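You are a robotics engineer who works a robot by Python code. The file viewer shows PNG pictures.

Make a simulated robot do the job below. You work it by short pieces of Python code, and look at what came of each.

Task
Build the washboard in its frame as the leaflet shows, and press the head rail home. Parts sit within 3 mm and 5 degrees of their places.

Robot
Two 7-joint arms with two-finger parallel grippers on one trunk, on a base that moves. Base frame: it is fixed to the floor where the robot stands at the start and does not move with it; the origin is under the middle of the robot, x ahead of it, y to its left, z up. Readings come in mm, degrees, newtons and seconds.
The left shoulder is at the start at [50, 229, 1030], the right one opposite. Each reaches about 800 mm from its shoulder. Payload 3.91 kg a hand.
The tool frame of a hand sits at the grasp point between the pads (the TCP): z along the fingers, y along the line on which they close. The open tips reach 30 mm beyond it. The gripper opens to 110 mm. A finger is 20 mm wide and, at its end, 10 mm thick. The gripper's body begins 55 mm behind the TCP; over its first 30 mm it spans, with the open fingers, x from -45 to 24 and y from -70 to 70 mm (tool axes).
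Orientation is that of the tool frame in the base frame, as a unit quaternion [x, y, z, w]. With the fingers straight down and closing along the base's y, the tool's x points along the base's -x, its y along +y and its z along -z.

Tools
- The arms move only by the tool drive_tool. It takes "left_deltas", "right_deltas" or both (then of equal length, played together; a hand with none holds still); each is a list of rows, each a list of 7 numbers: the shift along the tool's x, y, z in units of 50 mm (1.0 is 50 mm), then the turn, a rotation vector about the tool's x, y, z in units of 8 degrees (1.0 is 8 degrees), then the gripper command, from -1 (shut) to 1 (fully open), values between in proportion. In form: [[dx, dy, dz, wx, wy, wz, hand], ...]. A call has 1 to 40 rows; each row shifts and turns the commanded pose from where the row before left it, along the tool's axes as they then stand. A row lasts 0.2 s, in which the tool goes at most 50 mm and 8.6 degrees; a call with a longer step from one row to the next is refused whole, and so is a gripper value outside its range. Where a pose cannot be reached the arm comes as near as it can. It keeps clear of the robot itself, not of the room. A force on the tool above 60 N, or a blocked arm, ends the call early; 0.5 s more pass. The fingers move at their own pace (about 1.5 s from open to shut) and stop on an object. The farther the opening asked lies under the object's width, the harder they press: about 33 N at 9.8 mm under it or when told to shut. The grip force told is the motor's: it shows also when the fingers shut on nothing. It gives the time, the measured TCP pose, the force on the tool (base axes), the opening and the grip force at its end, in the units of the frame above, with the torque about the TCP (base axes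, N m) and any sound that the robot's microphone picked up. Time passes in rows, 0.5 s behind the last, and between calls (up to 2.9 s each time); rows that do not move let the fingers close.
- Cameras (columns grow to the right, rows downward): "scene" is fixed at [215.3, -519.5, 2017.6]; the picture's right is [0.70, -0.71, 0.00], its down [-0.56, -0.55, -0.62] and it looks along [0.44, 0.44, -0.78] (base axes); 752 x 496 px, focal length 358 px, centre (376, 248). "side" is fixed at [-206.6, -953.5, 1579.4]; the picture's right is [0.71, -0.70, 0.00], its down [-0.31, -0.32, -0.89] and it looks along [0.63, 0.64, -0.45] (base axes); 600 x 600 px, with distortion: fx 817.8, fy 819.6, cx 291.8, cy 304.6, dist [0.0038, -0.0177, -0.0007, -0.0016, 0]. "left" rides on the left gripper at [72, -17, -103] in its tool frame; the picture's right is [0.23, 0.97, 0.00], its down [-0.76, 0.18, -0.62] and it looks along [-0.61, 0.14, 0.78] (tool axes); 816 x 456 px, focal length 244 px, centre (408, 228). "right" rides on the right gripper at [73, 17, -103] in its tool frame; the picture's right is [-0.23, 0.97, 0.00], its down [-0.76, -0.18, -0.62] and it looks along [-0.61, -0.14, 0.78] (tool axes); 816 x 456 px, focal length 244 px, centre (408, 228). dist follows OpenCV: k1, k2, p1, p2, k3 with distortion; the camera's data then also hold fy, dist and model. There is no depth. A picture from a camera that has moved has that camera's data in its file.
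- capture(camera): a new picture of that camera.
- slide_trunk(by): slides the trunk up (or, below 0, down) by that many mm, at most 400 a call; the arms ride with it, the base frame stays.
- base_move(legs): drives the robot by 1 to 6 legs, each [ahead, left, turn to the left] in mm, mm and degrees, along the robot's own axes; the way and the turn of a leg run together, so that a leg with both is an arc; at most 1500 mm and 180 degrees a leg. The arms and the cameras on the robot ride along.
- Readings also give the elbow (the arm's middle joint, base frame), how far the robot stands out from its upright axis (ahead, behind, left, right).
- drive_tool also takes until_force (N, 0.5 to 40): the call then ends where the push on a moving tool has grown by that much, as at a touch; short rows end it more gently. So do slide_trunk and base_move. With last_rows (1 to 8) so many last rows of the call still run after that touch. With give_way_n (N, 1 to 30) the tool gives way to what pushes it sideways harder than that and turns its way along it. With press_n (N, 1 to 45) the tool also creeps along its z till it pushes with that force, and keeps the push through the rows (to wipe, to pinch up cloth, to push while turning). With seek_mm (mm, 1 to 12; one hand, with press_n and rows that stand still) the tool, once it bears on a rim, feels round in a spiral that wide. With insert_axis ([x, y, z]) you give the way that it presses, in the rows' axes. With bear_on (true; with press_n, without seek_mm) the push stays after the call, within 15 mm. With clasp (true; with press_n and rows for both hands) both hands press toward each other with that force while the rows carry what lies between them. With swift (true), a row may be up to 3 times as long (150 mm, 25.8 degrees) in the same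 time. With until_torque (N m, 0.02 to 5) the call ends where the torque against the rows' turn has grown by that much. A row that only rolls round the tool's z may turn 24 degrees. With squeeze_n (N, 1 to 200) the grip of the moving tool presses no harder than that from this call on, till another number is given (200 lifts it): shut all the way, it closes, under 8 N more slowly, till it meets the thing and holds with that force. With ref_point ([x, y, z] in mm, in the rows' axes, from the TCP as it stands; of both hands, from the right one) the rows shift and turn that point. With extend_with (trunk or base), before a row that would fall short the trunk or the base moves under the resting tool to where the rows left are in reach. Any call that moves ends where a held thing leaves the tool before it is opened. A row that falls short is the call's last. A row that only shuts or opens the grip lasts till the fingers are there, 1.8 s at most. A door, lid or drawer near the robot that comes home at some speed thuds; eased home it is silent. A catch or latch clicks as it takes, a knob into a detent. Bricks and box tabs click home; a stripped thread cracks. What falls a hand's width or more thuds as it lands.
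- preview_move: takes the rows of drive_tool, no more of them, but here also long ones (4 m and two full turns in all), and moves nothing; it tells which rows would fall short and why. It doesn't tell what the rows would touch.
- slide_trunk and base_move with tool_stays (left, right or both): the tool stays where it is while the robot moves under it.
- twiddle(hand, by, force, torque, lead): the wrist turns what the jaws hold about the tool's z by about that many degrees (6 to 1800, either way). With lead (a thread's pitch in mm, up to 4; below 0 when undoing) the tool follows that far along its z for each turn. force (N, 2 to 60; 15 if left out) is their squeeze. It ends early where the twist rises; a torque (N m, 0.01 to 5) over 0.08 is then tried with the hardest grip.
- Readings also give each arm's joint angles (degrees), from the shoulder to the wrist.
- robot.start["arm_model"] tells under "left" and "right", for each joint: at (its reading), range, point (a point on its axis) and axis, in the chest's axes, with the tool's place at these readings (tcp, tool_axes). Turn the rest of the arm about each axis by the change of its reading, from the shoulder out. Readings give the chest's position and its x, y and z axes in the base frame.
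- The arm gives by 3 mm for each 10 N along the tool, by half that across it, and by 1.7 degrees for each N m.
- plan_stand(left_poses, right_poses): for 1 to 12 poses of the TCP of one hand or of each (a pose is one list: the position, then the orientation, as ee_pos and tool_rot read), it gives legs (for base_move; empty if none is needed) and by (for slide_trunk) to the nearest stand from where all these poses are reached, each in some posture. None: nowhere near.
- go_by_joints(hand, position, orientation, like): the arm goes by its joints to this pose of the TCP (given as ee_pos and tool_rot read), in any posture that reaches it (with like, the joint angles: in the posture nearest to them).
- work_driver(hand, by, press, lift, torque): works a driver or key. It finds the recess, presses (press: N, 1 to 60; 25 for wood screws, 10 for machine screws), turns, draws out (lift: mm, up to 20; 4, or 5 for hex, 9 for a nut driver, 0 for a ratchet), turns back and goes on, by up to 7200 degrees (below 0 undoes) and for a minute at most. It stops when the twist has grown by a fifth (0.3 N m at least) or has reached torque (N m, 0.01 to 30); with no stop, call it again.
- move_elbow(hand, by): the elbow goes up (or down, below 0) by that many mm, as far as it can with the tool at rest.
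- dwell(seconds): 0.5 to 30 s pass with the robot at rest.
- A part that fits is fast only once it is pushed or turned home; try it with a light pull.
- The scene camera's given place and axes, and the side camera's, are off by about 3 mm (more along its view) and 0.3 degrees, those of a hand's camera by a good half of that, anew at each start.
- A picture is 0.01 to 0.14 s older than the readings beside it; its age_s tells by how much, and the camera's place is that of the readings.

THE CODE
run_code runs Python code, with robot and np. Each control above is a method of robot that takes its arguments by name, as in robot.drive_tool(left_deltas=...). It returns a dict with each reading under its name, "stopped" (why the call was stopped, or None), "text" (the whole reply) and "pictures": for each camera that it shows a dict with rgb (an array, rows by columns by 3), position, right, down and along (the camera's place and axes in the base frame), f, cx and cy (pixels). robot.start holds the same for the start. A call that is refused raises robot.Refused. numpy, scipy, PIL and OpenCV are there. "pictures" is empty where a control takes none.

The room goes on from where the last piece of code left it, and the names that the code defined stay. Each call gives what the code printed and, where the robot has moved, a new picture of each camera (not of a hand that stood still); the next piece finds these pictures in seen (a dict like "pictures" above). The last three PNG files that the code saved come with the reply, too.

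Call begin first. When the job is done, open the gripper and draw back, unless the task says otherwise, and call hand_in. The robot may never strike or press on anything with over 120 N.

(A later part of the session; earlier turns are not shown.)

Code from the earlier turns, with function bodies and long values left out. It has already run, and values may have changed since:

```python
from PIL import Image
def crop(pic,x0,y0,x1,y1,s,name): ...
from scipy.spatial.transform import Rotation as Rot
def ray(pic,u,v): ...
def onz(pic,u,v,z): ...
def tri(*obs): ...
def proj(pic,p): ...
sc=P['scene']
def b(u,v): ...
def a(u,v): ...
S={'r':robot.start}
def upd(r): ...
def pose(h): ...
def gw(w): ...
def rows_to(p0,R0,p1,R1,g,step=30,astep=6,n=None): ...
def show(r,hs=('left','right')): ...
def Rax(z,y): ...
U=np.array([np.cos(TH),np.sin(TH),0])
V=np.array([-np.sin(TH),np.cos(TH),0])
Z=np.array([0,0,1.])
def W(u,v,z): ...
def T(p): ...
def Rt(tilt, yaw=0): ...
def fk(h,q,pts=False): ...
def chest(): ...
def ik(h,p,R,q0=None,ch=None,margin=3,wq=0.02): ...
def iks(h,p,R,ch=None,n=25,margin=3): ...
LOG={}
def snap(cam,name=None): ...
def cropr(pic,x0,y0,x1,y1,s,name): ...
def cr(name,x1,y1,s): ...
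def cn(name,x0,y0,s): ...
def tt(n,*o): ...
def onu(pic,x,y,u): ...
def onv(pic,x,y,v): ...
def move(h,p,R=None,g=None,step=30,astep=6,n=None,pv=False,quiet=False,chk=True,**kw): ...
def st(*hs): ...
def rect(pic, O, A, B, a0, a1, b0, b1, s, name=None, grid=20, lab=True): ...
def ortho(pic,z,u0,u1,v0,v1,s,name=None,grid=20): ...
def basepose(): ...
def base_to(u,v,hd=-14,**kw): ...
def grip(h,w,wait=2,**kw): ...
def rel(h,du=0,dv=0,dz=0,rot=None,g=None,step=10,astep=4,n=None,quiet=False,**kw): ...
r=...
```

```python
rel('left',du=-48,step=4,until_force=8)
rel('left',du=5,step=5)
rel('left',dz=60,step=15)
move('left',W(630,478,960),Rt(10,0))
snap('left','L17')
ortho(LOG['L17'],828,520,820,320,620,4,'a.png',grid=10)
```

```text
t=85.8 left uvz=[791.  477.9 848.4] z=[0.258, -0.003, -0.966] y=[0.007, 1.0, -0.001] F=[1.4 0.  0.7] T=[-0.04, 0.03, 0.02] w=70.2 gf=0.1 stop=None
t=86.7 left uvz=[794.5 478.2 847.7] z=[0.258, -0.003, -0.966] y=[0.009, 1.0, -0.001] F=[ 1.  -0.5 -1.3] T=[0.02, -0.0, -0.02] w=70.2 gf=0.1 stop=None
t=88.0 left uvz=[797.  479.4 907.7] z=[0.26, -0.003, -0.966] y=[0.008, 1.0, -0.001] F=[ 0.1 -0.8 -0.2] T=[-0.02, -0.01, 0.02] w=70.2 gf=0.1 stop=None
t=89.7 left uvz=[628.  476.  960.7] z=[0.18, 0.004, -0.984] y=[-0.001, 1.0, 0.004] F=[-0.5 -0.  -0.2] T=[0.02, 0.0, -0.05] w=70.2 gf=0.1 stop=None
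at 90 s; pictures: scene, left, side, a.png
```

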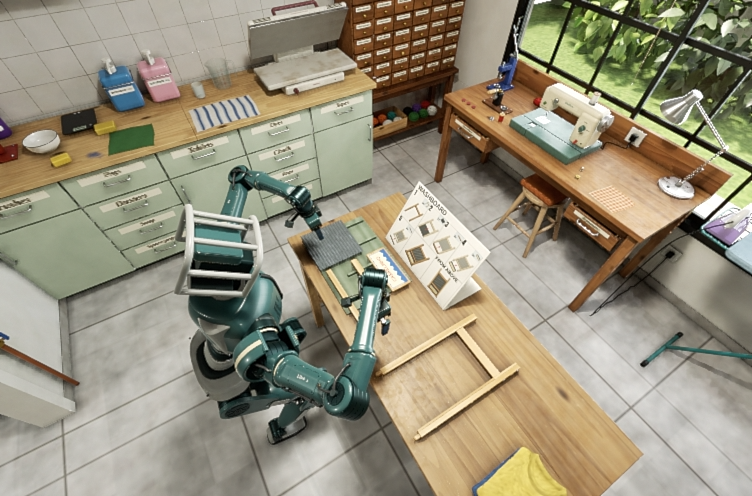

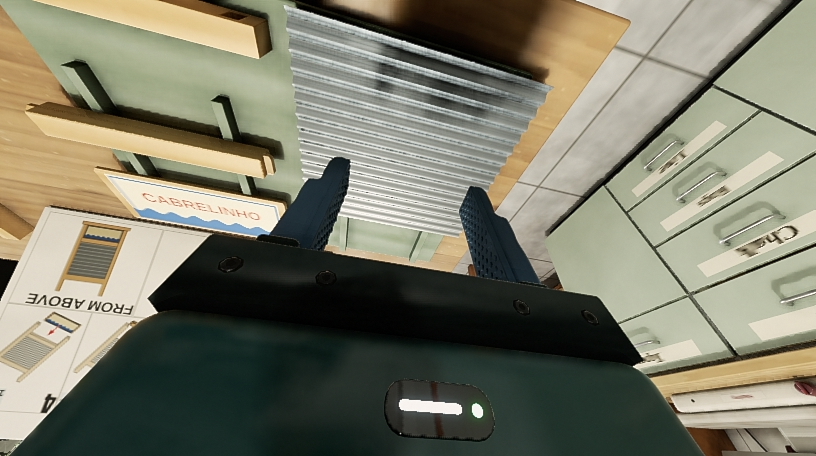

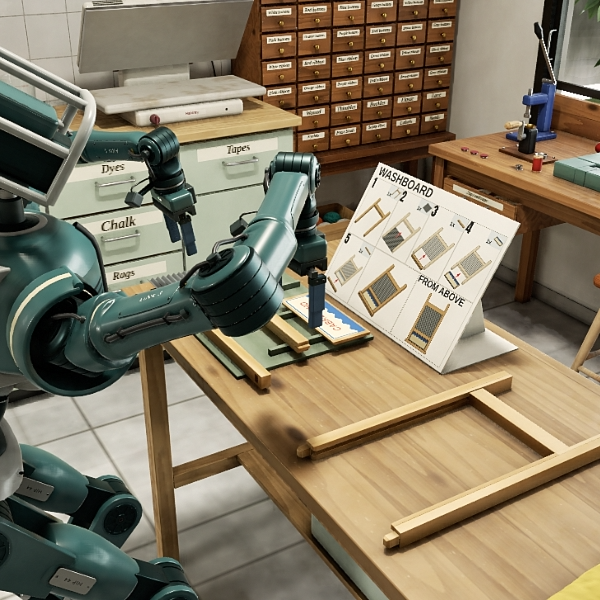

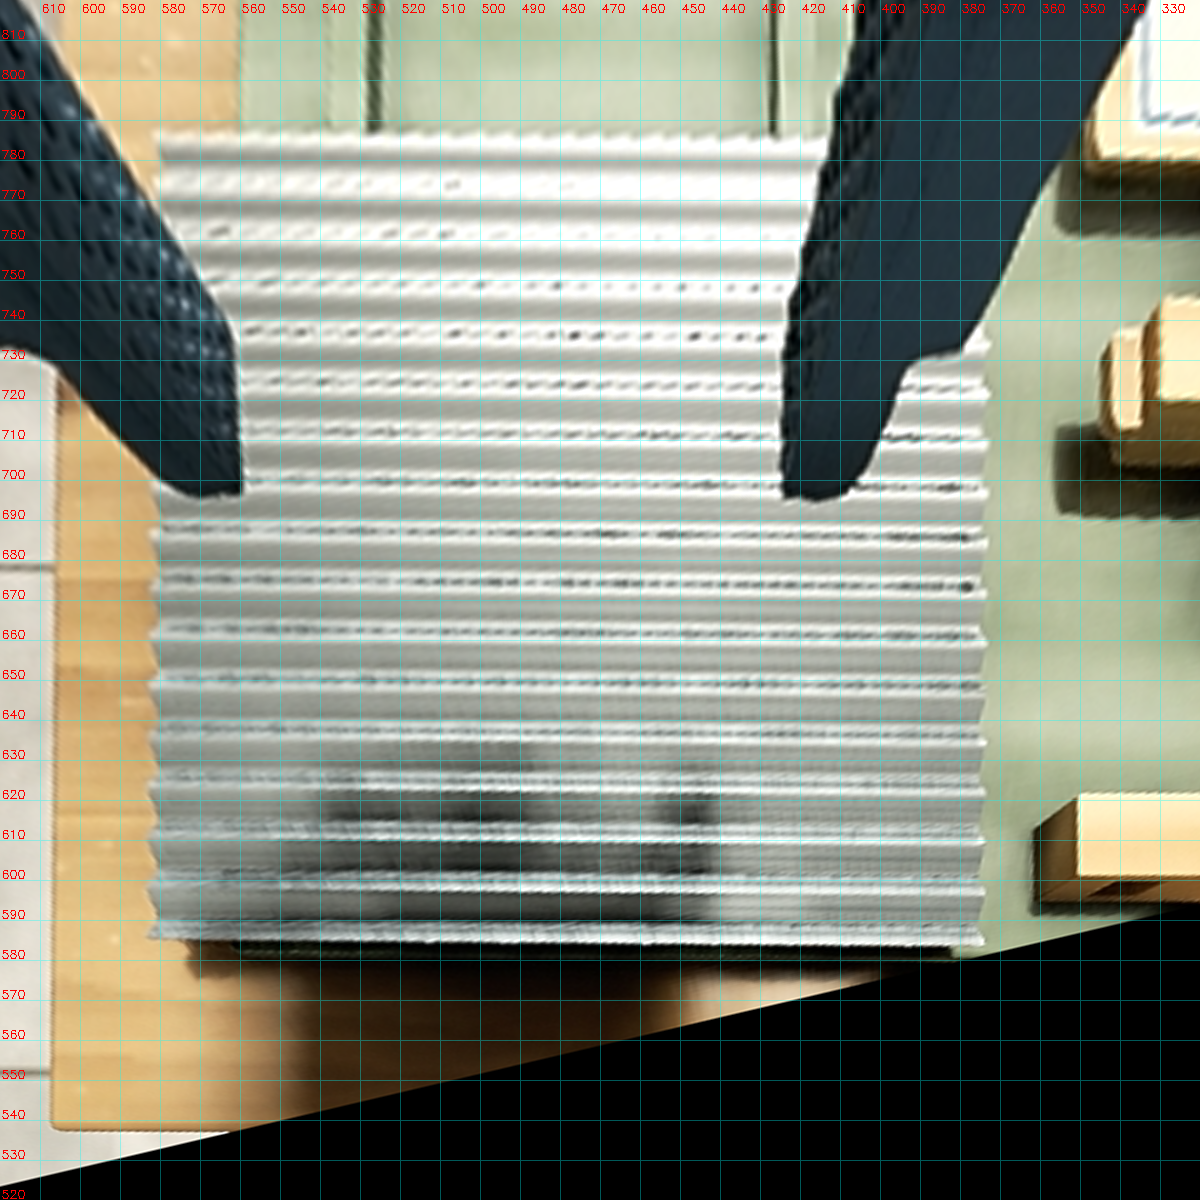

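```python
def chat(u,v,z=1030,hd=-14):
    return W(u,v,z),Rot.from_euler('z',hd,degrees=True).as_matrix()
for ys in(-1,1):
  Rh=Rax(U,ys*Z)
  for ub,dv in[(-100,150),(-100,250),(-100,330),(-170,230)]:
    for uu in(370,585):
        o=iks('left',W(uu,dv,820),Rh,chat(ub,0),n=12)
        print(ys,ub,dv,uu,[(round(m),q.round().astype(int).tolist(),T(e).round().astype(int).tolist()) for m,q,e in o[:2]])
```

```text
-1 -100 150 370 [(20, [-11, 2, -18, 124, -40, -28, 125], [-91, 235, 722]), (20, [-9, 9, -22, 124, 134, 34, -44], [-78, 271, 723])]
-1 -100 150 585 [(21, [27, -2, -12, 78, -37, -19, 129], [107, 213, 762]), (16, [69, 29, -96, 78, -30, -55, -156], [210, 363, 926])]
-1 -100 250 370 [(18, [-14, 15, -4, 126, -18, -24, 119], [-103, 306, 734]), (17, [-13, -6, 7, 126, 21, -24, 67], [-101, 201, 725])]
-1 -100 250 585 [(35, [26, 12, -12, 80, -18, -17, 123], [102, 292, 767]), (24, [69, 42, -97, 80, -36, -47, -148], [178, 420, 940])]
-1 -100 330 370 [(21, [39, 78, -80, 123, -52, -57, -147], [6, 528, 965]), (21, [-15, 16, 12, 123, 23, -20, 86], [-109, 316, 738])]
-1 -100 330 585 [(46, [27, 23, -11, 77, 1, -12, 115], [97, 347, 783]), (36, [71, 49, -101, 77, -44, -40, -136], [156, 450, 957])]
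-1 -170 230 370 [(30, [1, 14, -10, 114, -23, -26, 125], [-97, 303, 729]), (22, [-1, -1, 1, 114, 3, -23, 86], [-103, 223, 720])]
-1 -170 230 585 [(33, [73, 27, -101, 57, -37, -39, -139], [150, 355, 943]), (27, [40, 4, -8, 57, -26, -8, 125], [95, 250, 807])]
1 -100 150 370 [(20, [63, 45, -107, 124, -38, -88, 17], [155, 434, 917]), (20, [-13, -3, -15, 124, -34, -25, -64], [-99, 209, 724])]
1 -100 150 585 [(52, [65, 29, -90, 78, -32, -54, 20], [203, 363, 911]), (43, [39, 20, -47, 78, -43, -37, -8], [148, 321, 808])]
1 -100 250 370 [(18, [69, 63, -115, 126, -44, -76, 28], [93, 498, 967]), (18, [-14, 14, -3, 126, -17, -23, -61], [-103, 304, 733])]
1 -100 250 585 [(59, [63, 42, -88, 80, -38, -44, 27], [169, 421, 921]), (58, [42, 35, -52, 80, -41, -32, 4], [133, 396, 843])]
1 -100 330 370 [(21, [-17, 25, 7, 123, -2, -18, -62], [-112, 364, 757]), (21, [33, 77, -74, 123, -53, -56, 32], [2, 527, 961])]
1 -100 330 585 [(66, [41, 43, -50, 77, -46, -24, 14], [115, 431, 861]), (66, [59, 49, -81, 77, -46, -34, 35], [138, 450, 920])]
1 -170 230 370 [(30, [72, 54, -111, 114, -37, -71, 28], [66, 469, 962]), (30, [0, 13, -9, 114, -20, -26, -59], [-99, 295, 727])]
1 -170 230 585 [(51, [69, 28, -93, 57, -39, -37, 36], [145, 356, 929]), (46, [51, 23, -53, 57, -50, -24, 12], [116, 335, 857])]
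at 90 s; pictures: none, as the robot has not moved
```

```python
move('left',W(700,478,980),Rt(15,0),g=gw(30))
base_to(-130,225)
RH=Rot.from_rotvec(Z*np.radians(-0.45))*Rax(U,-Z)
q,e,ea=ik('left',W(440,478.5,880),RH,[60,45,-90,100,-40,-55,-147]);print(q,e,ea)
r=upd(robot.go_by_joints(hand='left',position=W(440,478.5,880).tolist(),orientation=RH.as_quat().tolist(),like=q.tolist()))
st();print(r['left_joint angles'],T(r['left_elbow']))
```

```text
t=90.7 left uvz=[701.6 478.  979.1] z=[0.249, 0.003, -0.968] y=[-0.0, 1.0, 0.003] F=[-0.4 -0.1 -0.7] T=[-0.04, 0.01, 0.01] w=30.2 gf=0.0 stop=None
base (array([-132.8,  222.1]), -14.2) None [495.0, 295.0, 517.0, 547.0]
[  66.6   59.9  -90.9  114.   -29.1  -57.3 -163. ] 0.003224739817557947 0.001199090459115008
t=97.2 left uvz=[440.3 479.3 879.4] z=[1.0, -0.01, -0.0] y=[-0.0, 0.002, -1.0] F=[-0.2 -0.3 -0.2] T=[-0.03, -0.01, 0.03] w=30.2 gf=0.1 stop=None
t=97.2 right uvz=[ 243.9  -39.1 1029.6] z=[0.002, 0.0, -1.0] y=[0.0, 1.0, 0.0] F=[-0.  -0.3  0.7] T=[-0.02, -0.0, -0.02] w=110.2 gf=0.0 stop=None
[66.0, 60.2, -90.1, 114.0, -29.3, -56.8, -163.2] [ 74.6 711.1 957.3]
at 97 s; pictures: scene, right, left, side
```

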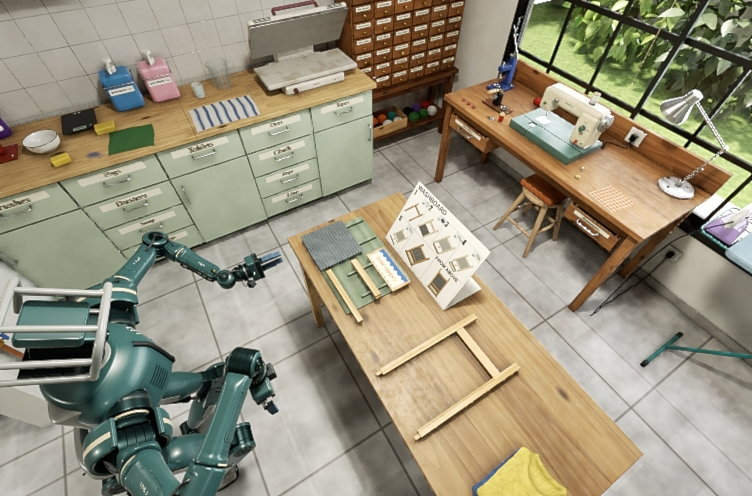

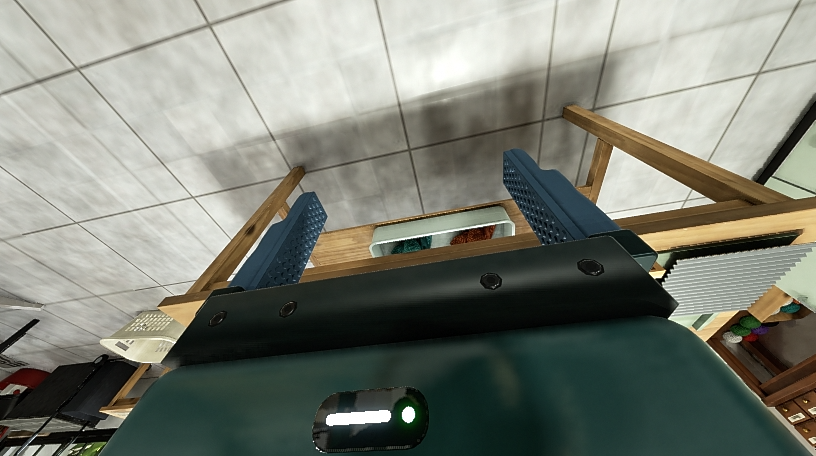

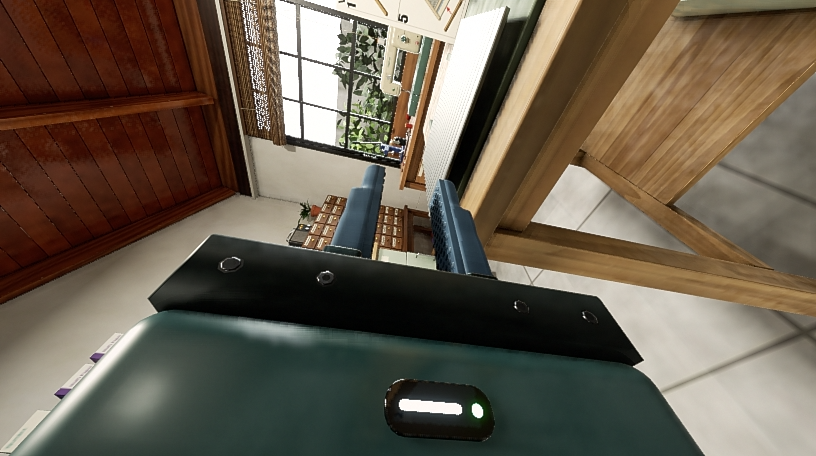

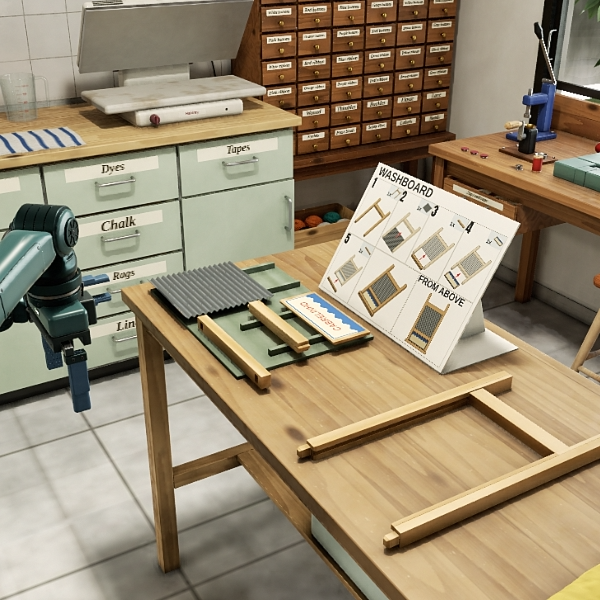

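```python
for px in[(75,412),(58,300),(0,422),(78,384)]:print(px,T(onz(sc,*px,0)))
r=upd(robot.move_elbow(hand='left',by=40));print(r['left_joint angles'])
move('left',W(495,478.5,828),RH,g=gw(14),step=15)
print(S['r']['left_joint angles'])
snap('left','L18')
rect(LOG['L18'],U*585,V,Z,600,360,870,780,6,'a.png',grid=10)
move('left',W(583,478.5,828),RH,pv=True)
```

```text
(75, 412) [-767.3  791.9    0. ]
(58, 300) [-811.6 1608.4   -0. ]
(0, 422) [-1103.6   939.      0. ]
(78, 384) [-742.5  946.1    0. ]
[80.1, 59.2, -106.9, 114.2, -28.5, -60.3, -155.9]
t=99.9 left uvz=[495.  478.2 828.1] z=[1.0, -0.003, 0.007] y=[0.007, -0.0, -1.0] F=[-0.8 -0.3  1. ] T=[0.0, -0.02, -0.01] w=13.8 gf=0.1 stop=None
[74.7, 49.2, -106.9, 96.0, -34.3, -56.4, -147.1]
every row is in reach
at 100 s; pictures: scene, left, side, a.png
```

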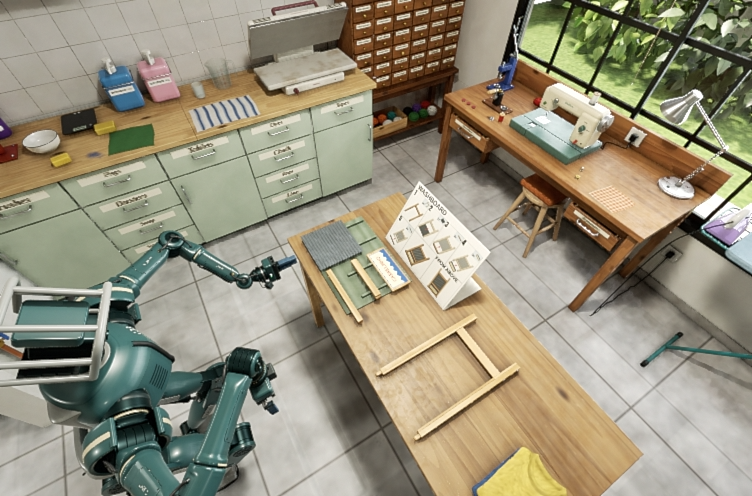

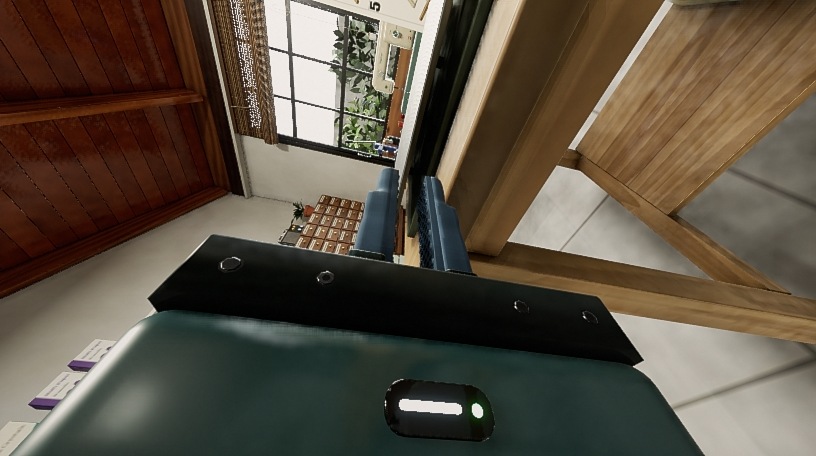

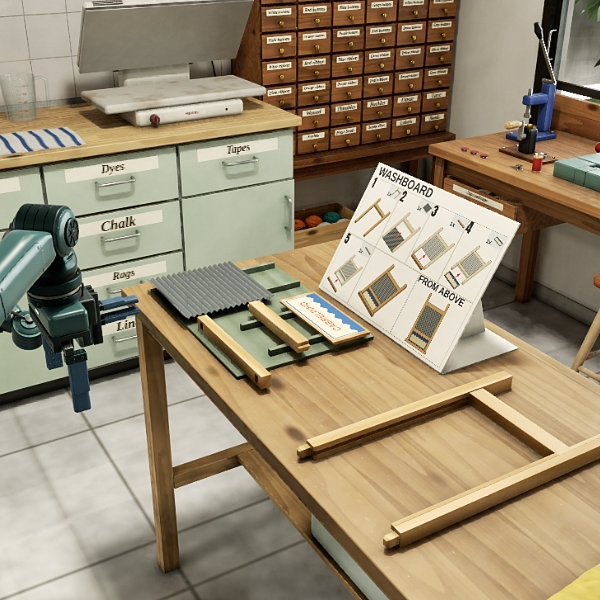

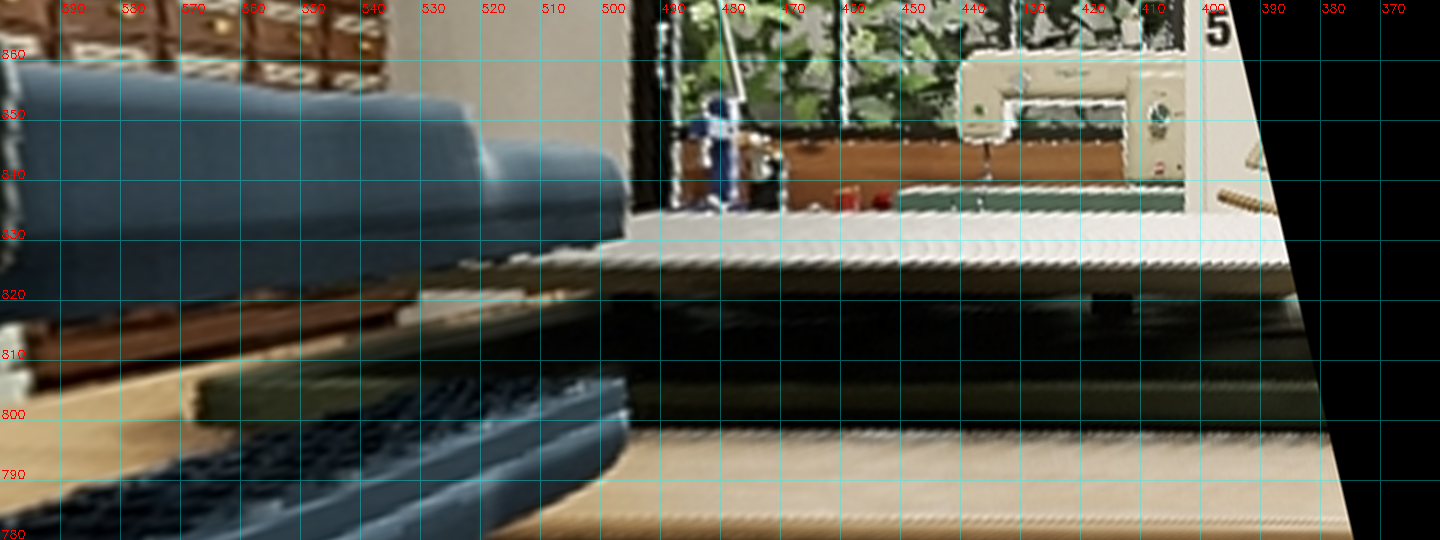

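```python
def rd(h,n=4):
    # average several readings
    ps=[];Rs=[];Fs=[];Ts=[]
    for i in range(n):
        r=upd(robot.dwell(seconds=0.5));ps.append(r[h+'_ee_pos']);Rs.append(r[h+'_tool_rot']);Fs.append(r[h+'_force']);Ts.append(r[h+'_wrist_torque'])
    R=Rot.from_quat(Rs).mean();M=np.stack([U,V,Z])@R.as_matrix()
    print(h,'mean',T(np.mean(ps,0)),'sd',np.std(ps,0),'z',np.round(M[:,2],3).tolist(),'y',np.round(M[:,1],3).tolist(),'F',T(np.mean(Fs,0)),'T',np.round(T(np.mean(Ts,0)),3).tolist())
    return np.mean(ps,0),R
move('left',W(549,478.5,827),RH,step=8,until_force=3)
rd('left')
snap('left','L19')
rect(LOG['L19'],U*582,V,Z,540,400,860,790,10,'a.png',grid=10)
```

```text
t=102.4 left uvz=[547.4 478.4 826. ] z=[1.0, -0.003, -0.005] y=[-0.005, -0.002, -1.0] F=[ 0.3  0.1 -0.2] T=[-0.01, -0.04, -0.02] w=13.8 gf=0.1 stop=None
left mean [547.1 478.7 825.8] sd [0.  0.1 0. ] z [1.0, -0.003, -0.005] y [-0.005, -0.002, -1.0] F [-0.4 -0.  -0. ] T [-0.014, 0.004, 0.005]
at 104 s; pictures: scene, left, side, a.png
```

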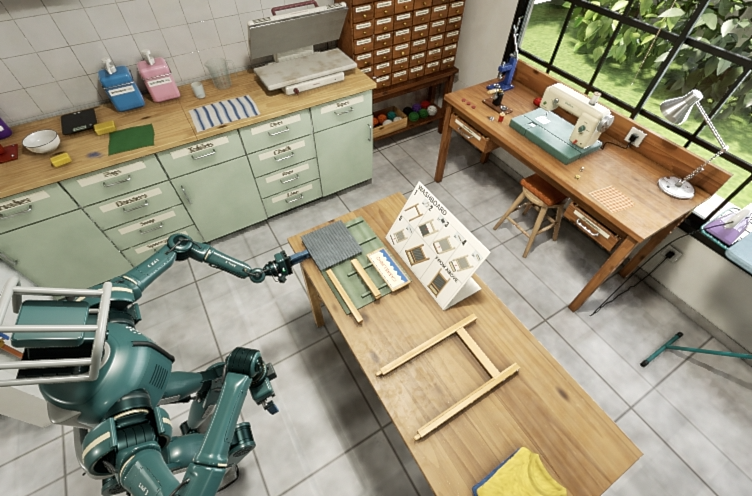

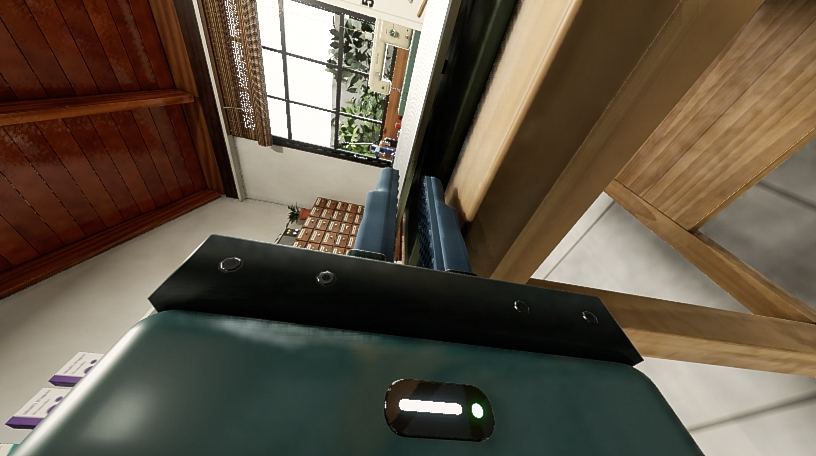

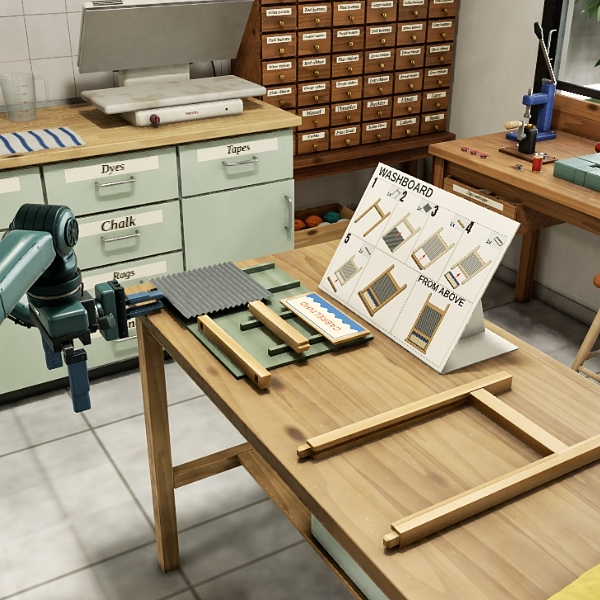

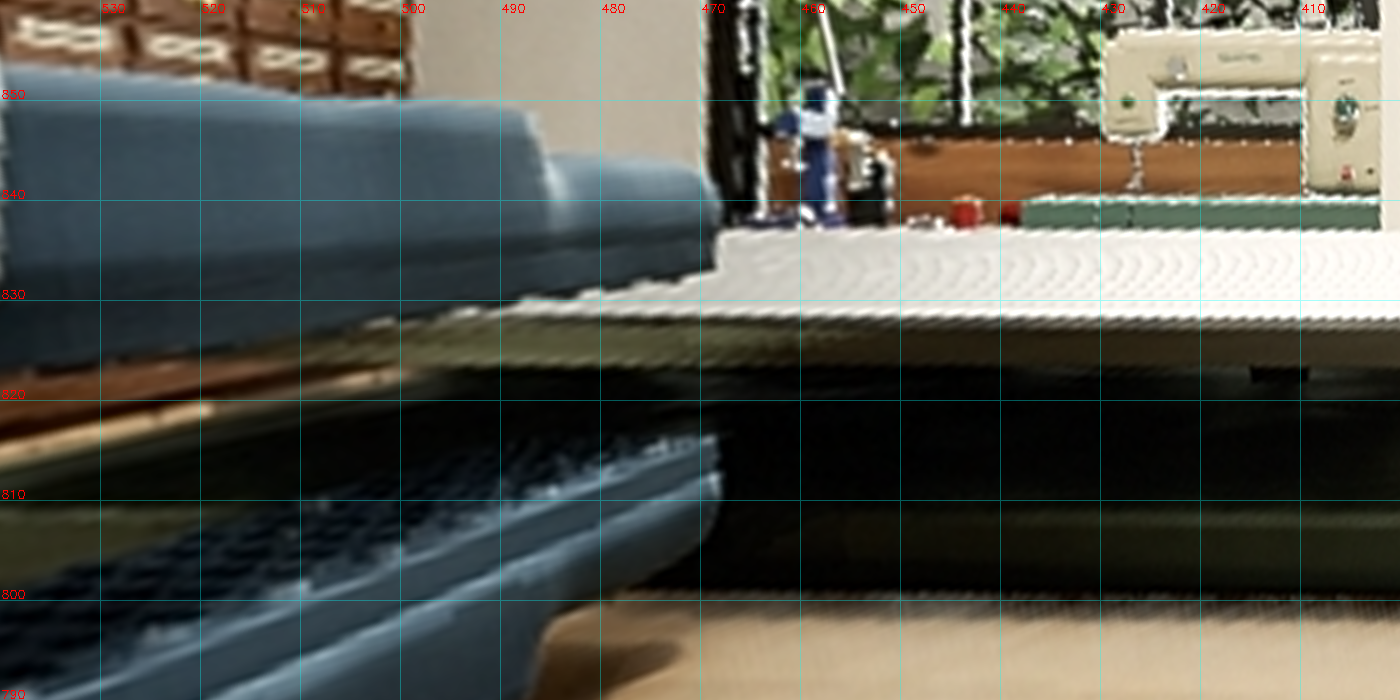

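```python
rel('left',dz=2,n=1)
rel('left',du=33,step=2,until_force=3)
snap('left','L20')
rect(LOG['L20'],U*585,V,Z,540,400,860,790,10,'a.png',grid=10)
crop(snap('side'),90,240,290,360,7,'b.png')
```

```text
t=104.9 left uvz=[547.1 477.7 828.2] z=[1.0, -0.003, -0.005] y=[-0.005, -0.002, -1.0] F=[-0.4 -0.9  0. ] T=[-0.0, 0.01, -0.01] w=13.8 gf=0.2 stop=None
t=108.6 left uvz=[580.  479.3 827. ] z=[1.0, -0.01, -0.006] y=[-0.006, -0.001, -1.0] F=[0.2 0.4 0.3] T=[-0.02, -0.0, 0.01] w=13.8 gf=0.0 stop=None
at 109 s; pictures: scene, left, side, a.png, b.png
```

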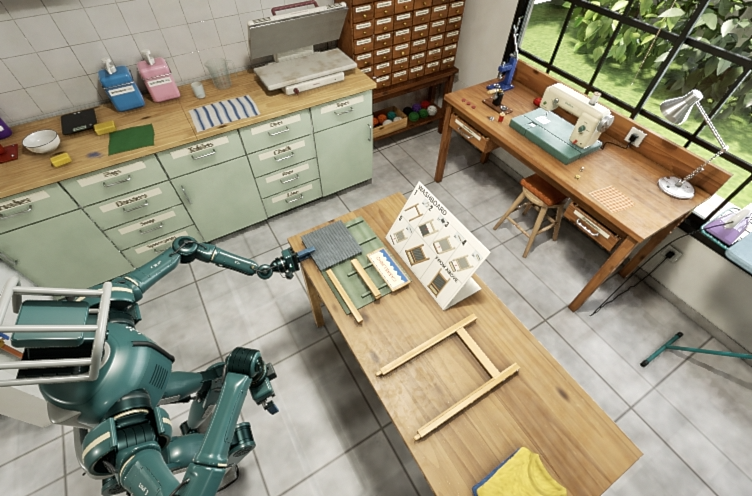

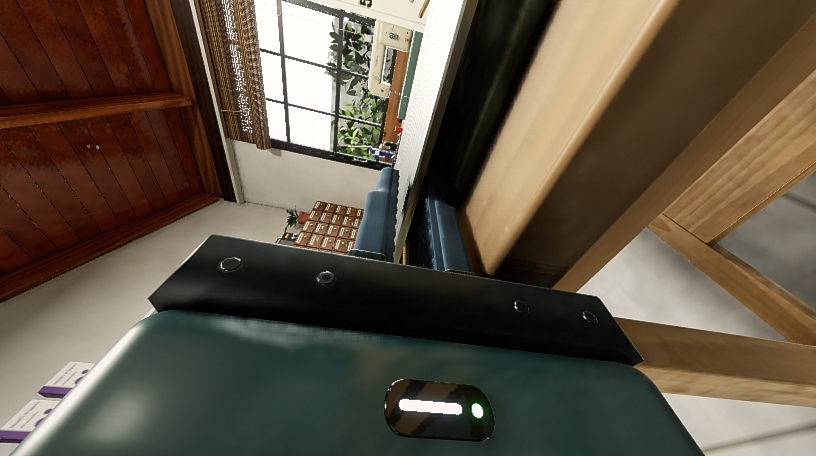

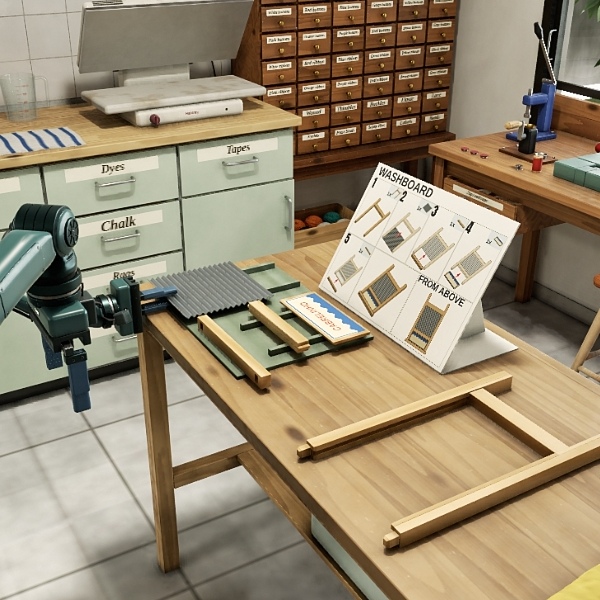

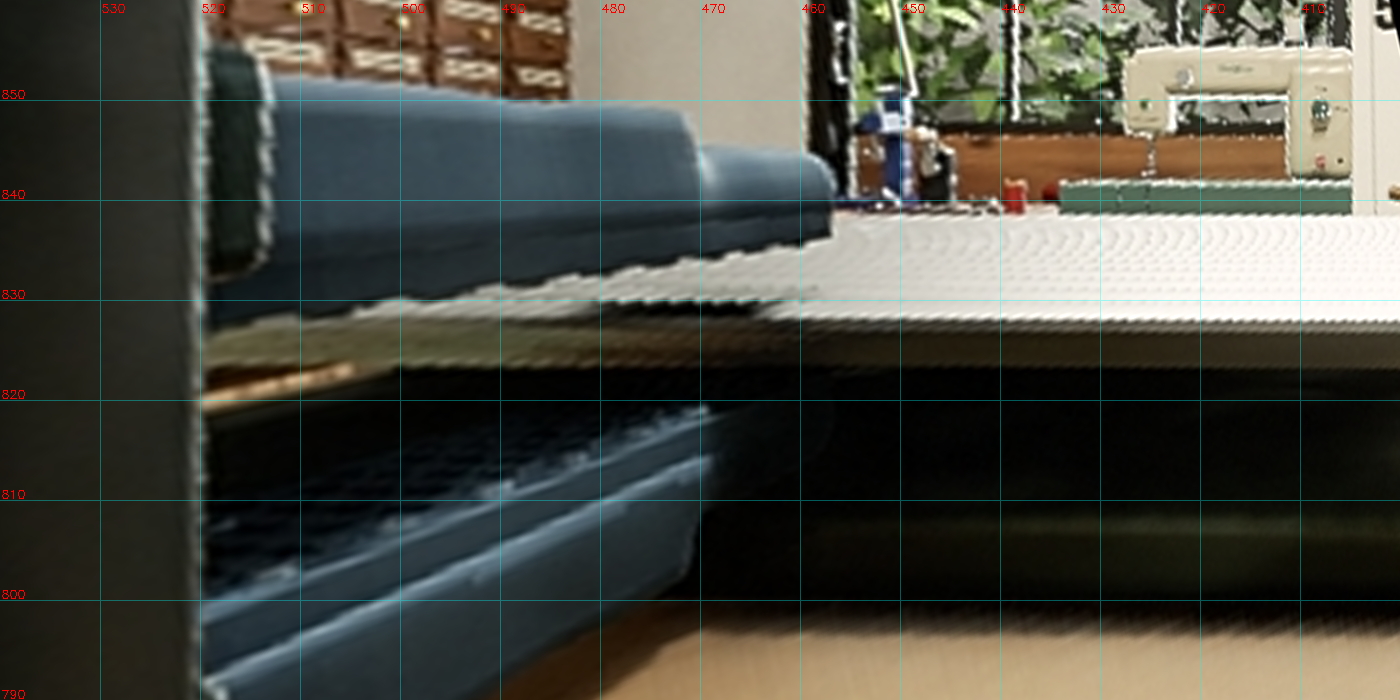

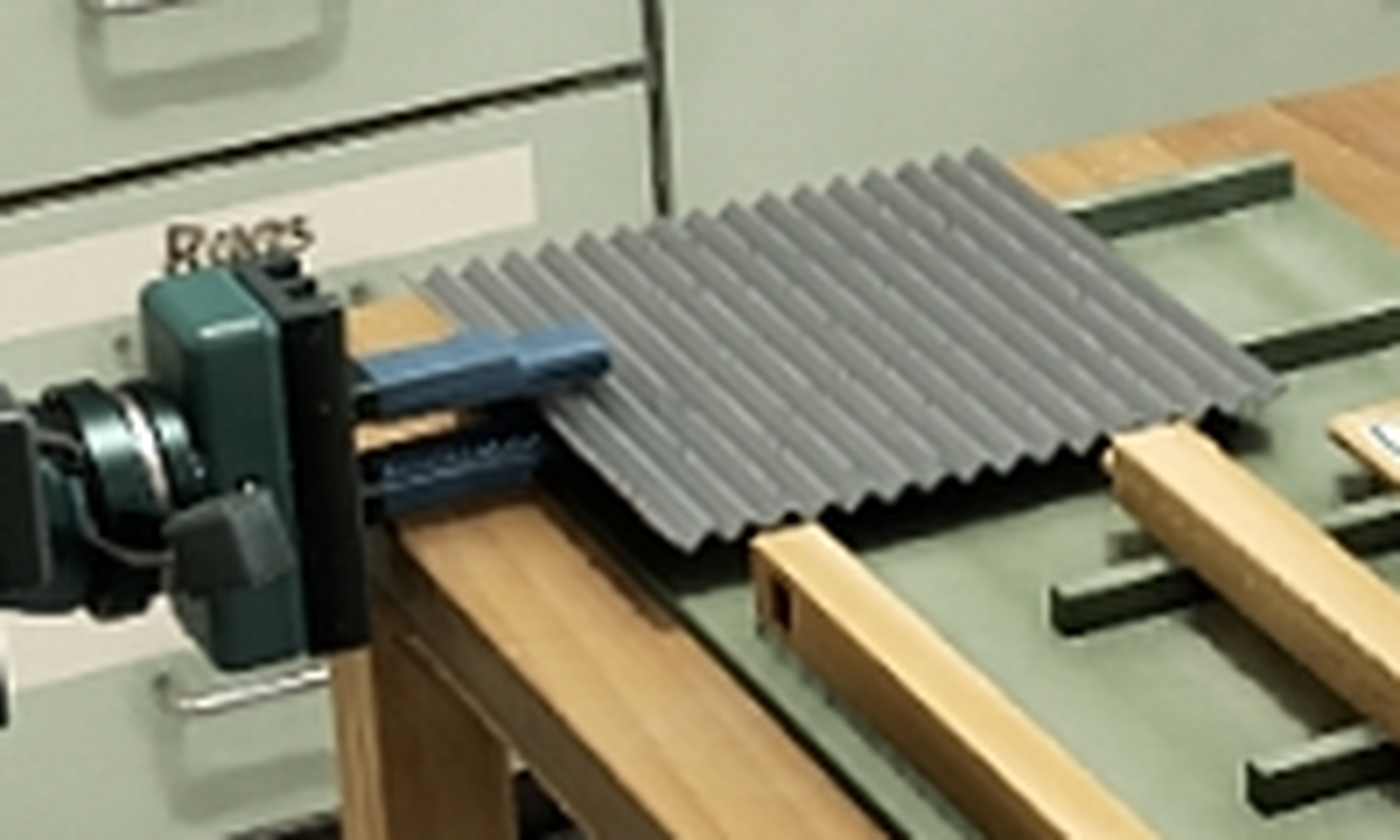

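```python
rel('left',du=3,step=1,until_force=3)
grip('left',0,wait=3)
rd('left',2)
snap('left','L21')
rel('left',dz=15,step=3)
rd('left',3)
snap('left','L22')
crop(snap('side','S_b'),90,230,290,350,7,'b.png')
```

```text
t=109.7 left uvz=[583.2 477.4 828.2] z=[1.0, -0.012, -0.006] y=[-0.006, -0.003, -1.0] F=[0.8 0.8 0.2] T=[-0.0, 0.02, 0.01] w=13.8 gf=0.0 stop=None
t=111.6 left uvz=[583.3 477.3 828.2] z=[1.0, -0.013, -0.009] y=[-0.009, -0.002, -1.0] F=[0.9 0.5 0.4] T=[0.06, 0.07, 0.0] w=5.4 gf=32.6 stop=None
left mean [583.3 477.3 828.4] sd [0.  0.  0.1] z [1.0, -0.013, -0.011] y [-0.011, -0.001, -1.0] F [-0.2  0.1 -0.2] T [0.012, 0.075, -0.03]
t=113.9 left uvz=[584.6 477.9 844.2] z=[1.0, -0.011, -0.015] y=[-0.015, -0.001, -1.0] F=[-0.3 -0.9 -2.7] T=[0.02, 0.26, -0.01] w=5.4 gf=32.9 stop=None
left mean [584.6 477.9 844. ] sd [0.  0.  0.1] z [1.0, -0.013, -0.015] y [-0.015, -0.001, -1.0] F [-0.5 -0.2 -2.5] T [0.009, 0.267, -0.01]
at 115 s; pictures: scene, left, side, b.png
```

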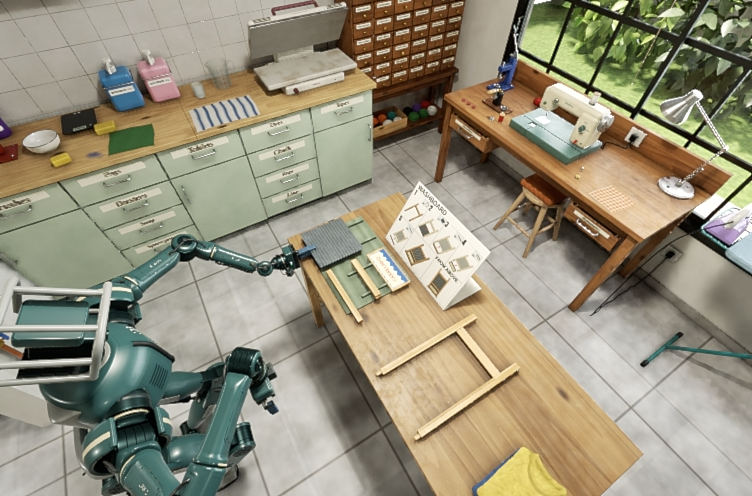

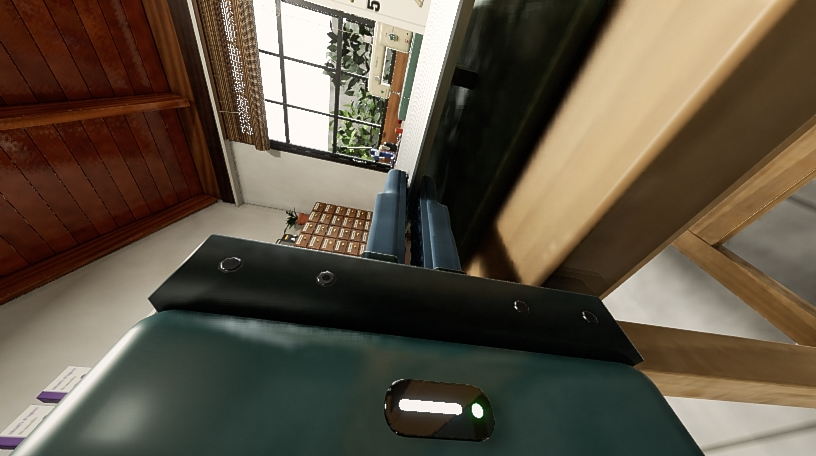

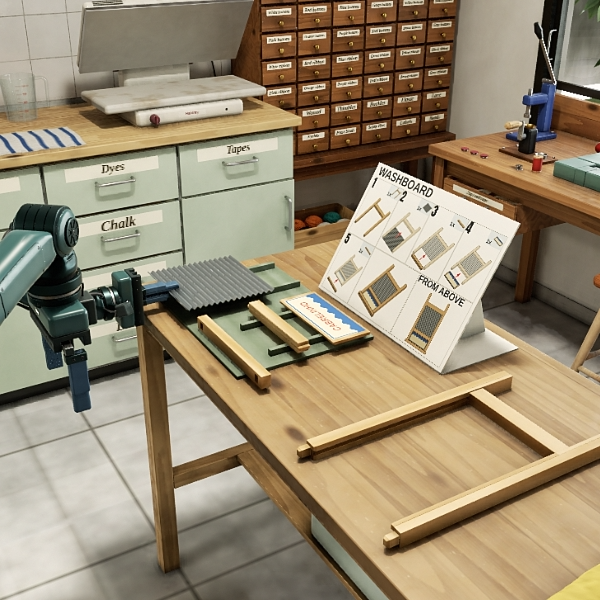

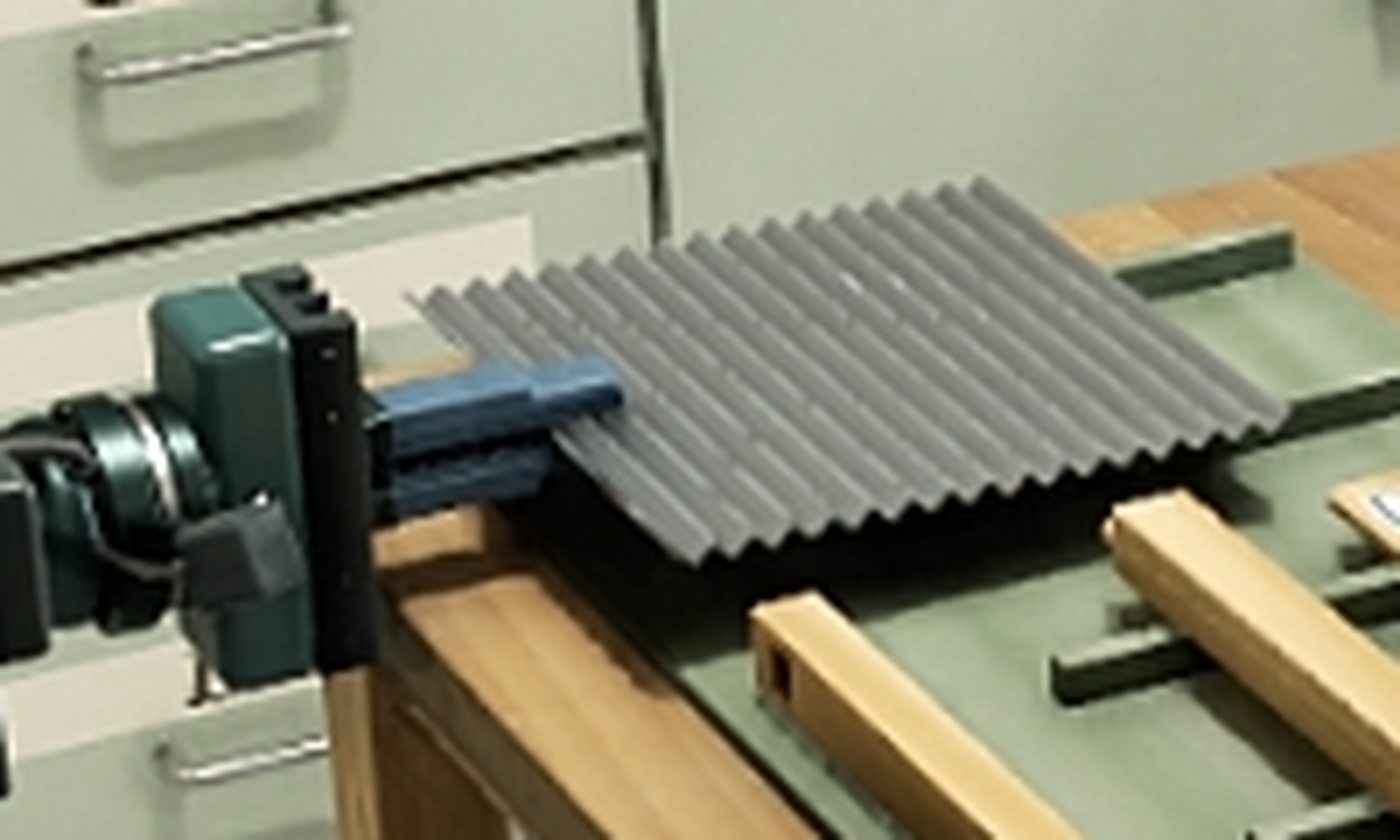

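```python
upd(robot.dwell(seconds=4));snap('left','L23');st('left')
ims=[np.rot90(LOG[k]['rgb'][0:180,380:480],-1) for k in('L21','L22','L23')]
Image.fromarray(np.concatenate(ims,0)).resize((180*5,300*5),Image.LANCZOS).save('a.png')
pr=snap('right')
for px in[(130,345),(0,420),(0,300),(0,0),(160,305)]:print(px,T(onz(pr,*px,0)))
ortho(pr,0,-600,1200,-1800,300,0.6,'b.png',grid=200)
```

```text
t=119.4 left uvz=[584.7 477.8 844. ] z=[1.0, -0.013, -0.015] y=[-0.015, -0.001, -1.0] F=[ 0.6  0.1 -1.7] T=[-0.02, 0.24, 0.01] w=5.4 gf=32.9 stop=None
(130, 345) [ 1848.7 -3186.6     0. ]
(0, 420) [ 3408.3 -7572.7     0. ]
(0, 300) [ 1022.2 -3495.      0. ]
(0, 0) [ -231.9 -1351.9     0. ]
(160, 305) [ 1366. -2338.     0.]
at 119 s; pictures: scene, side, a.png, b.png
```

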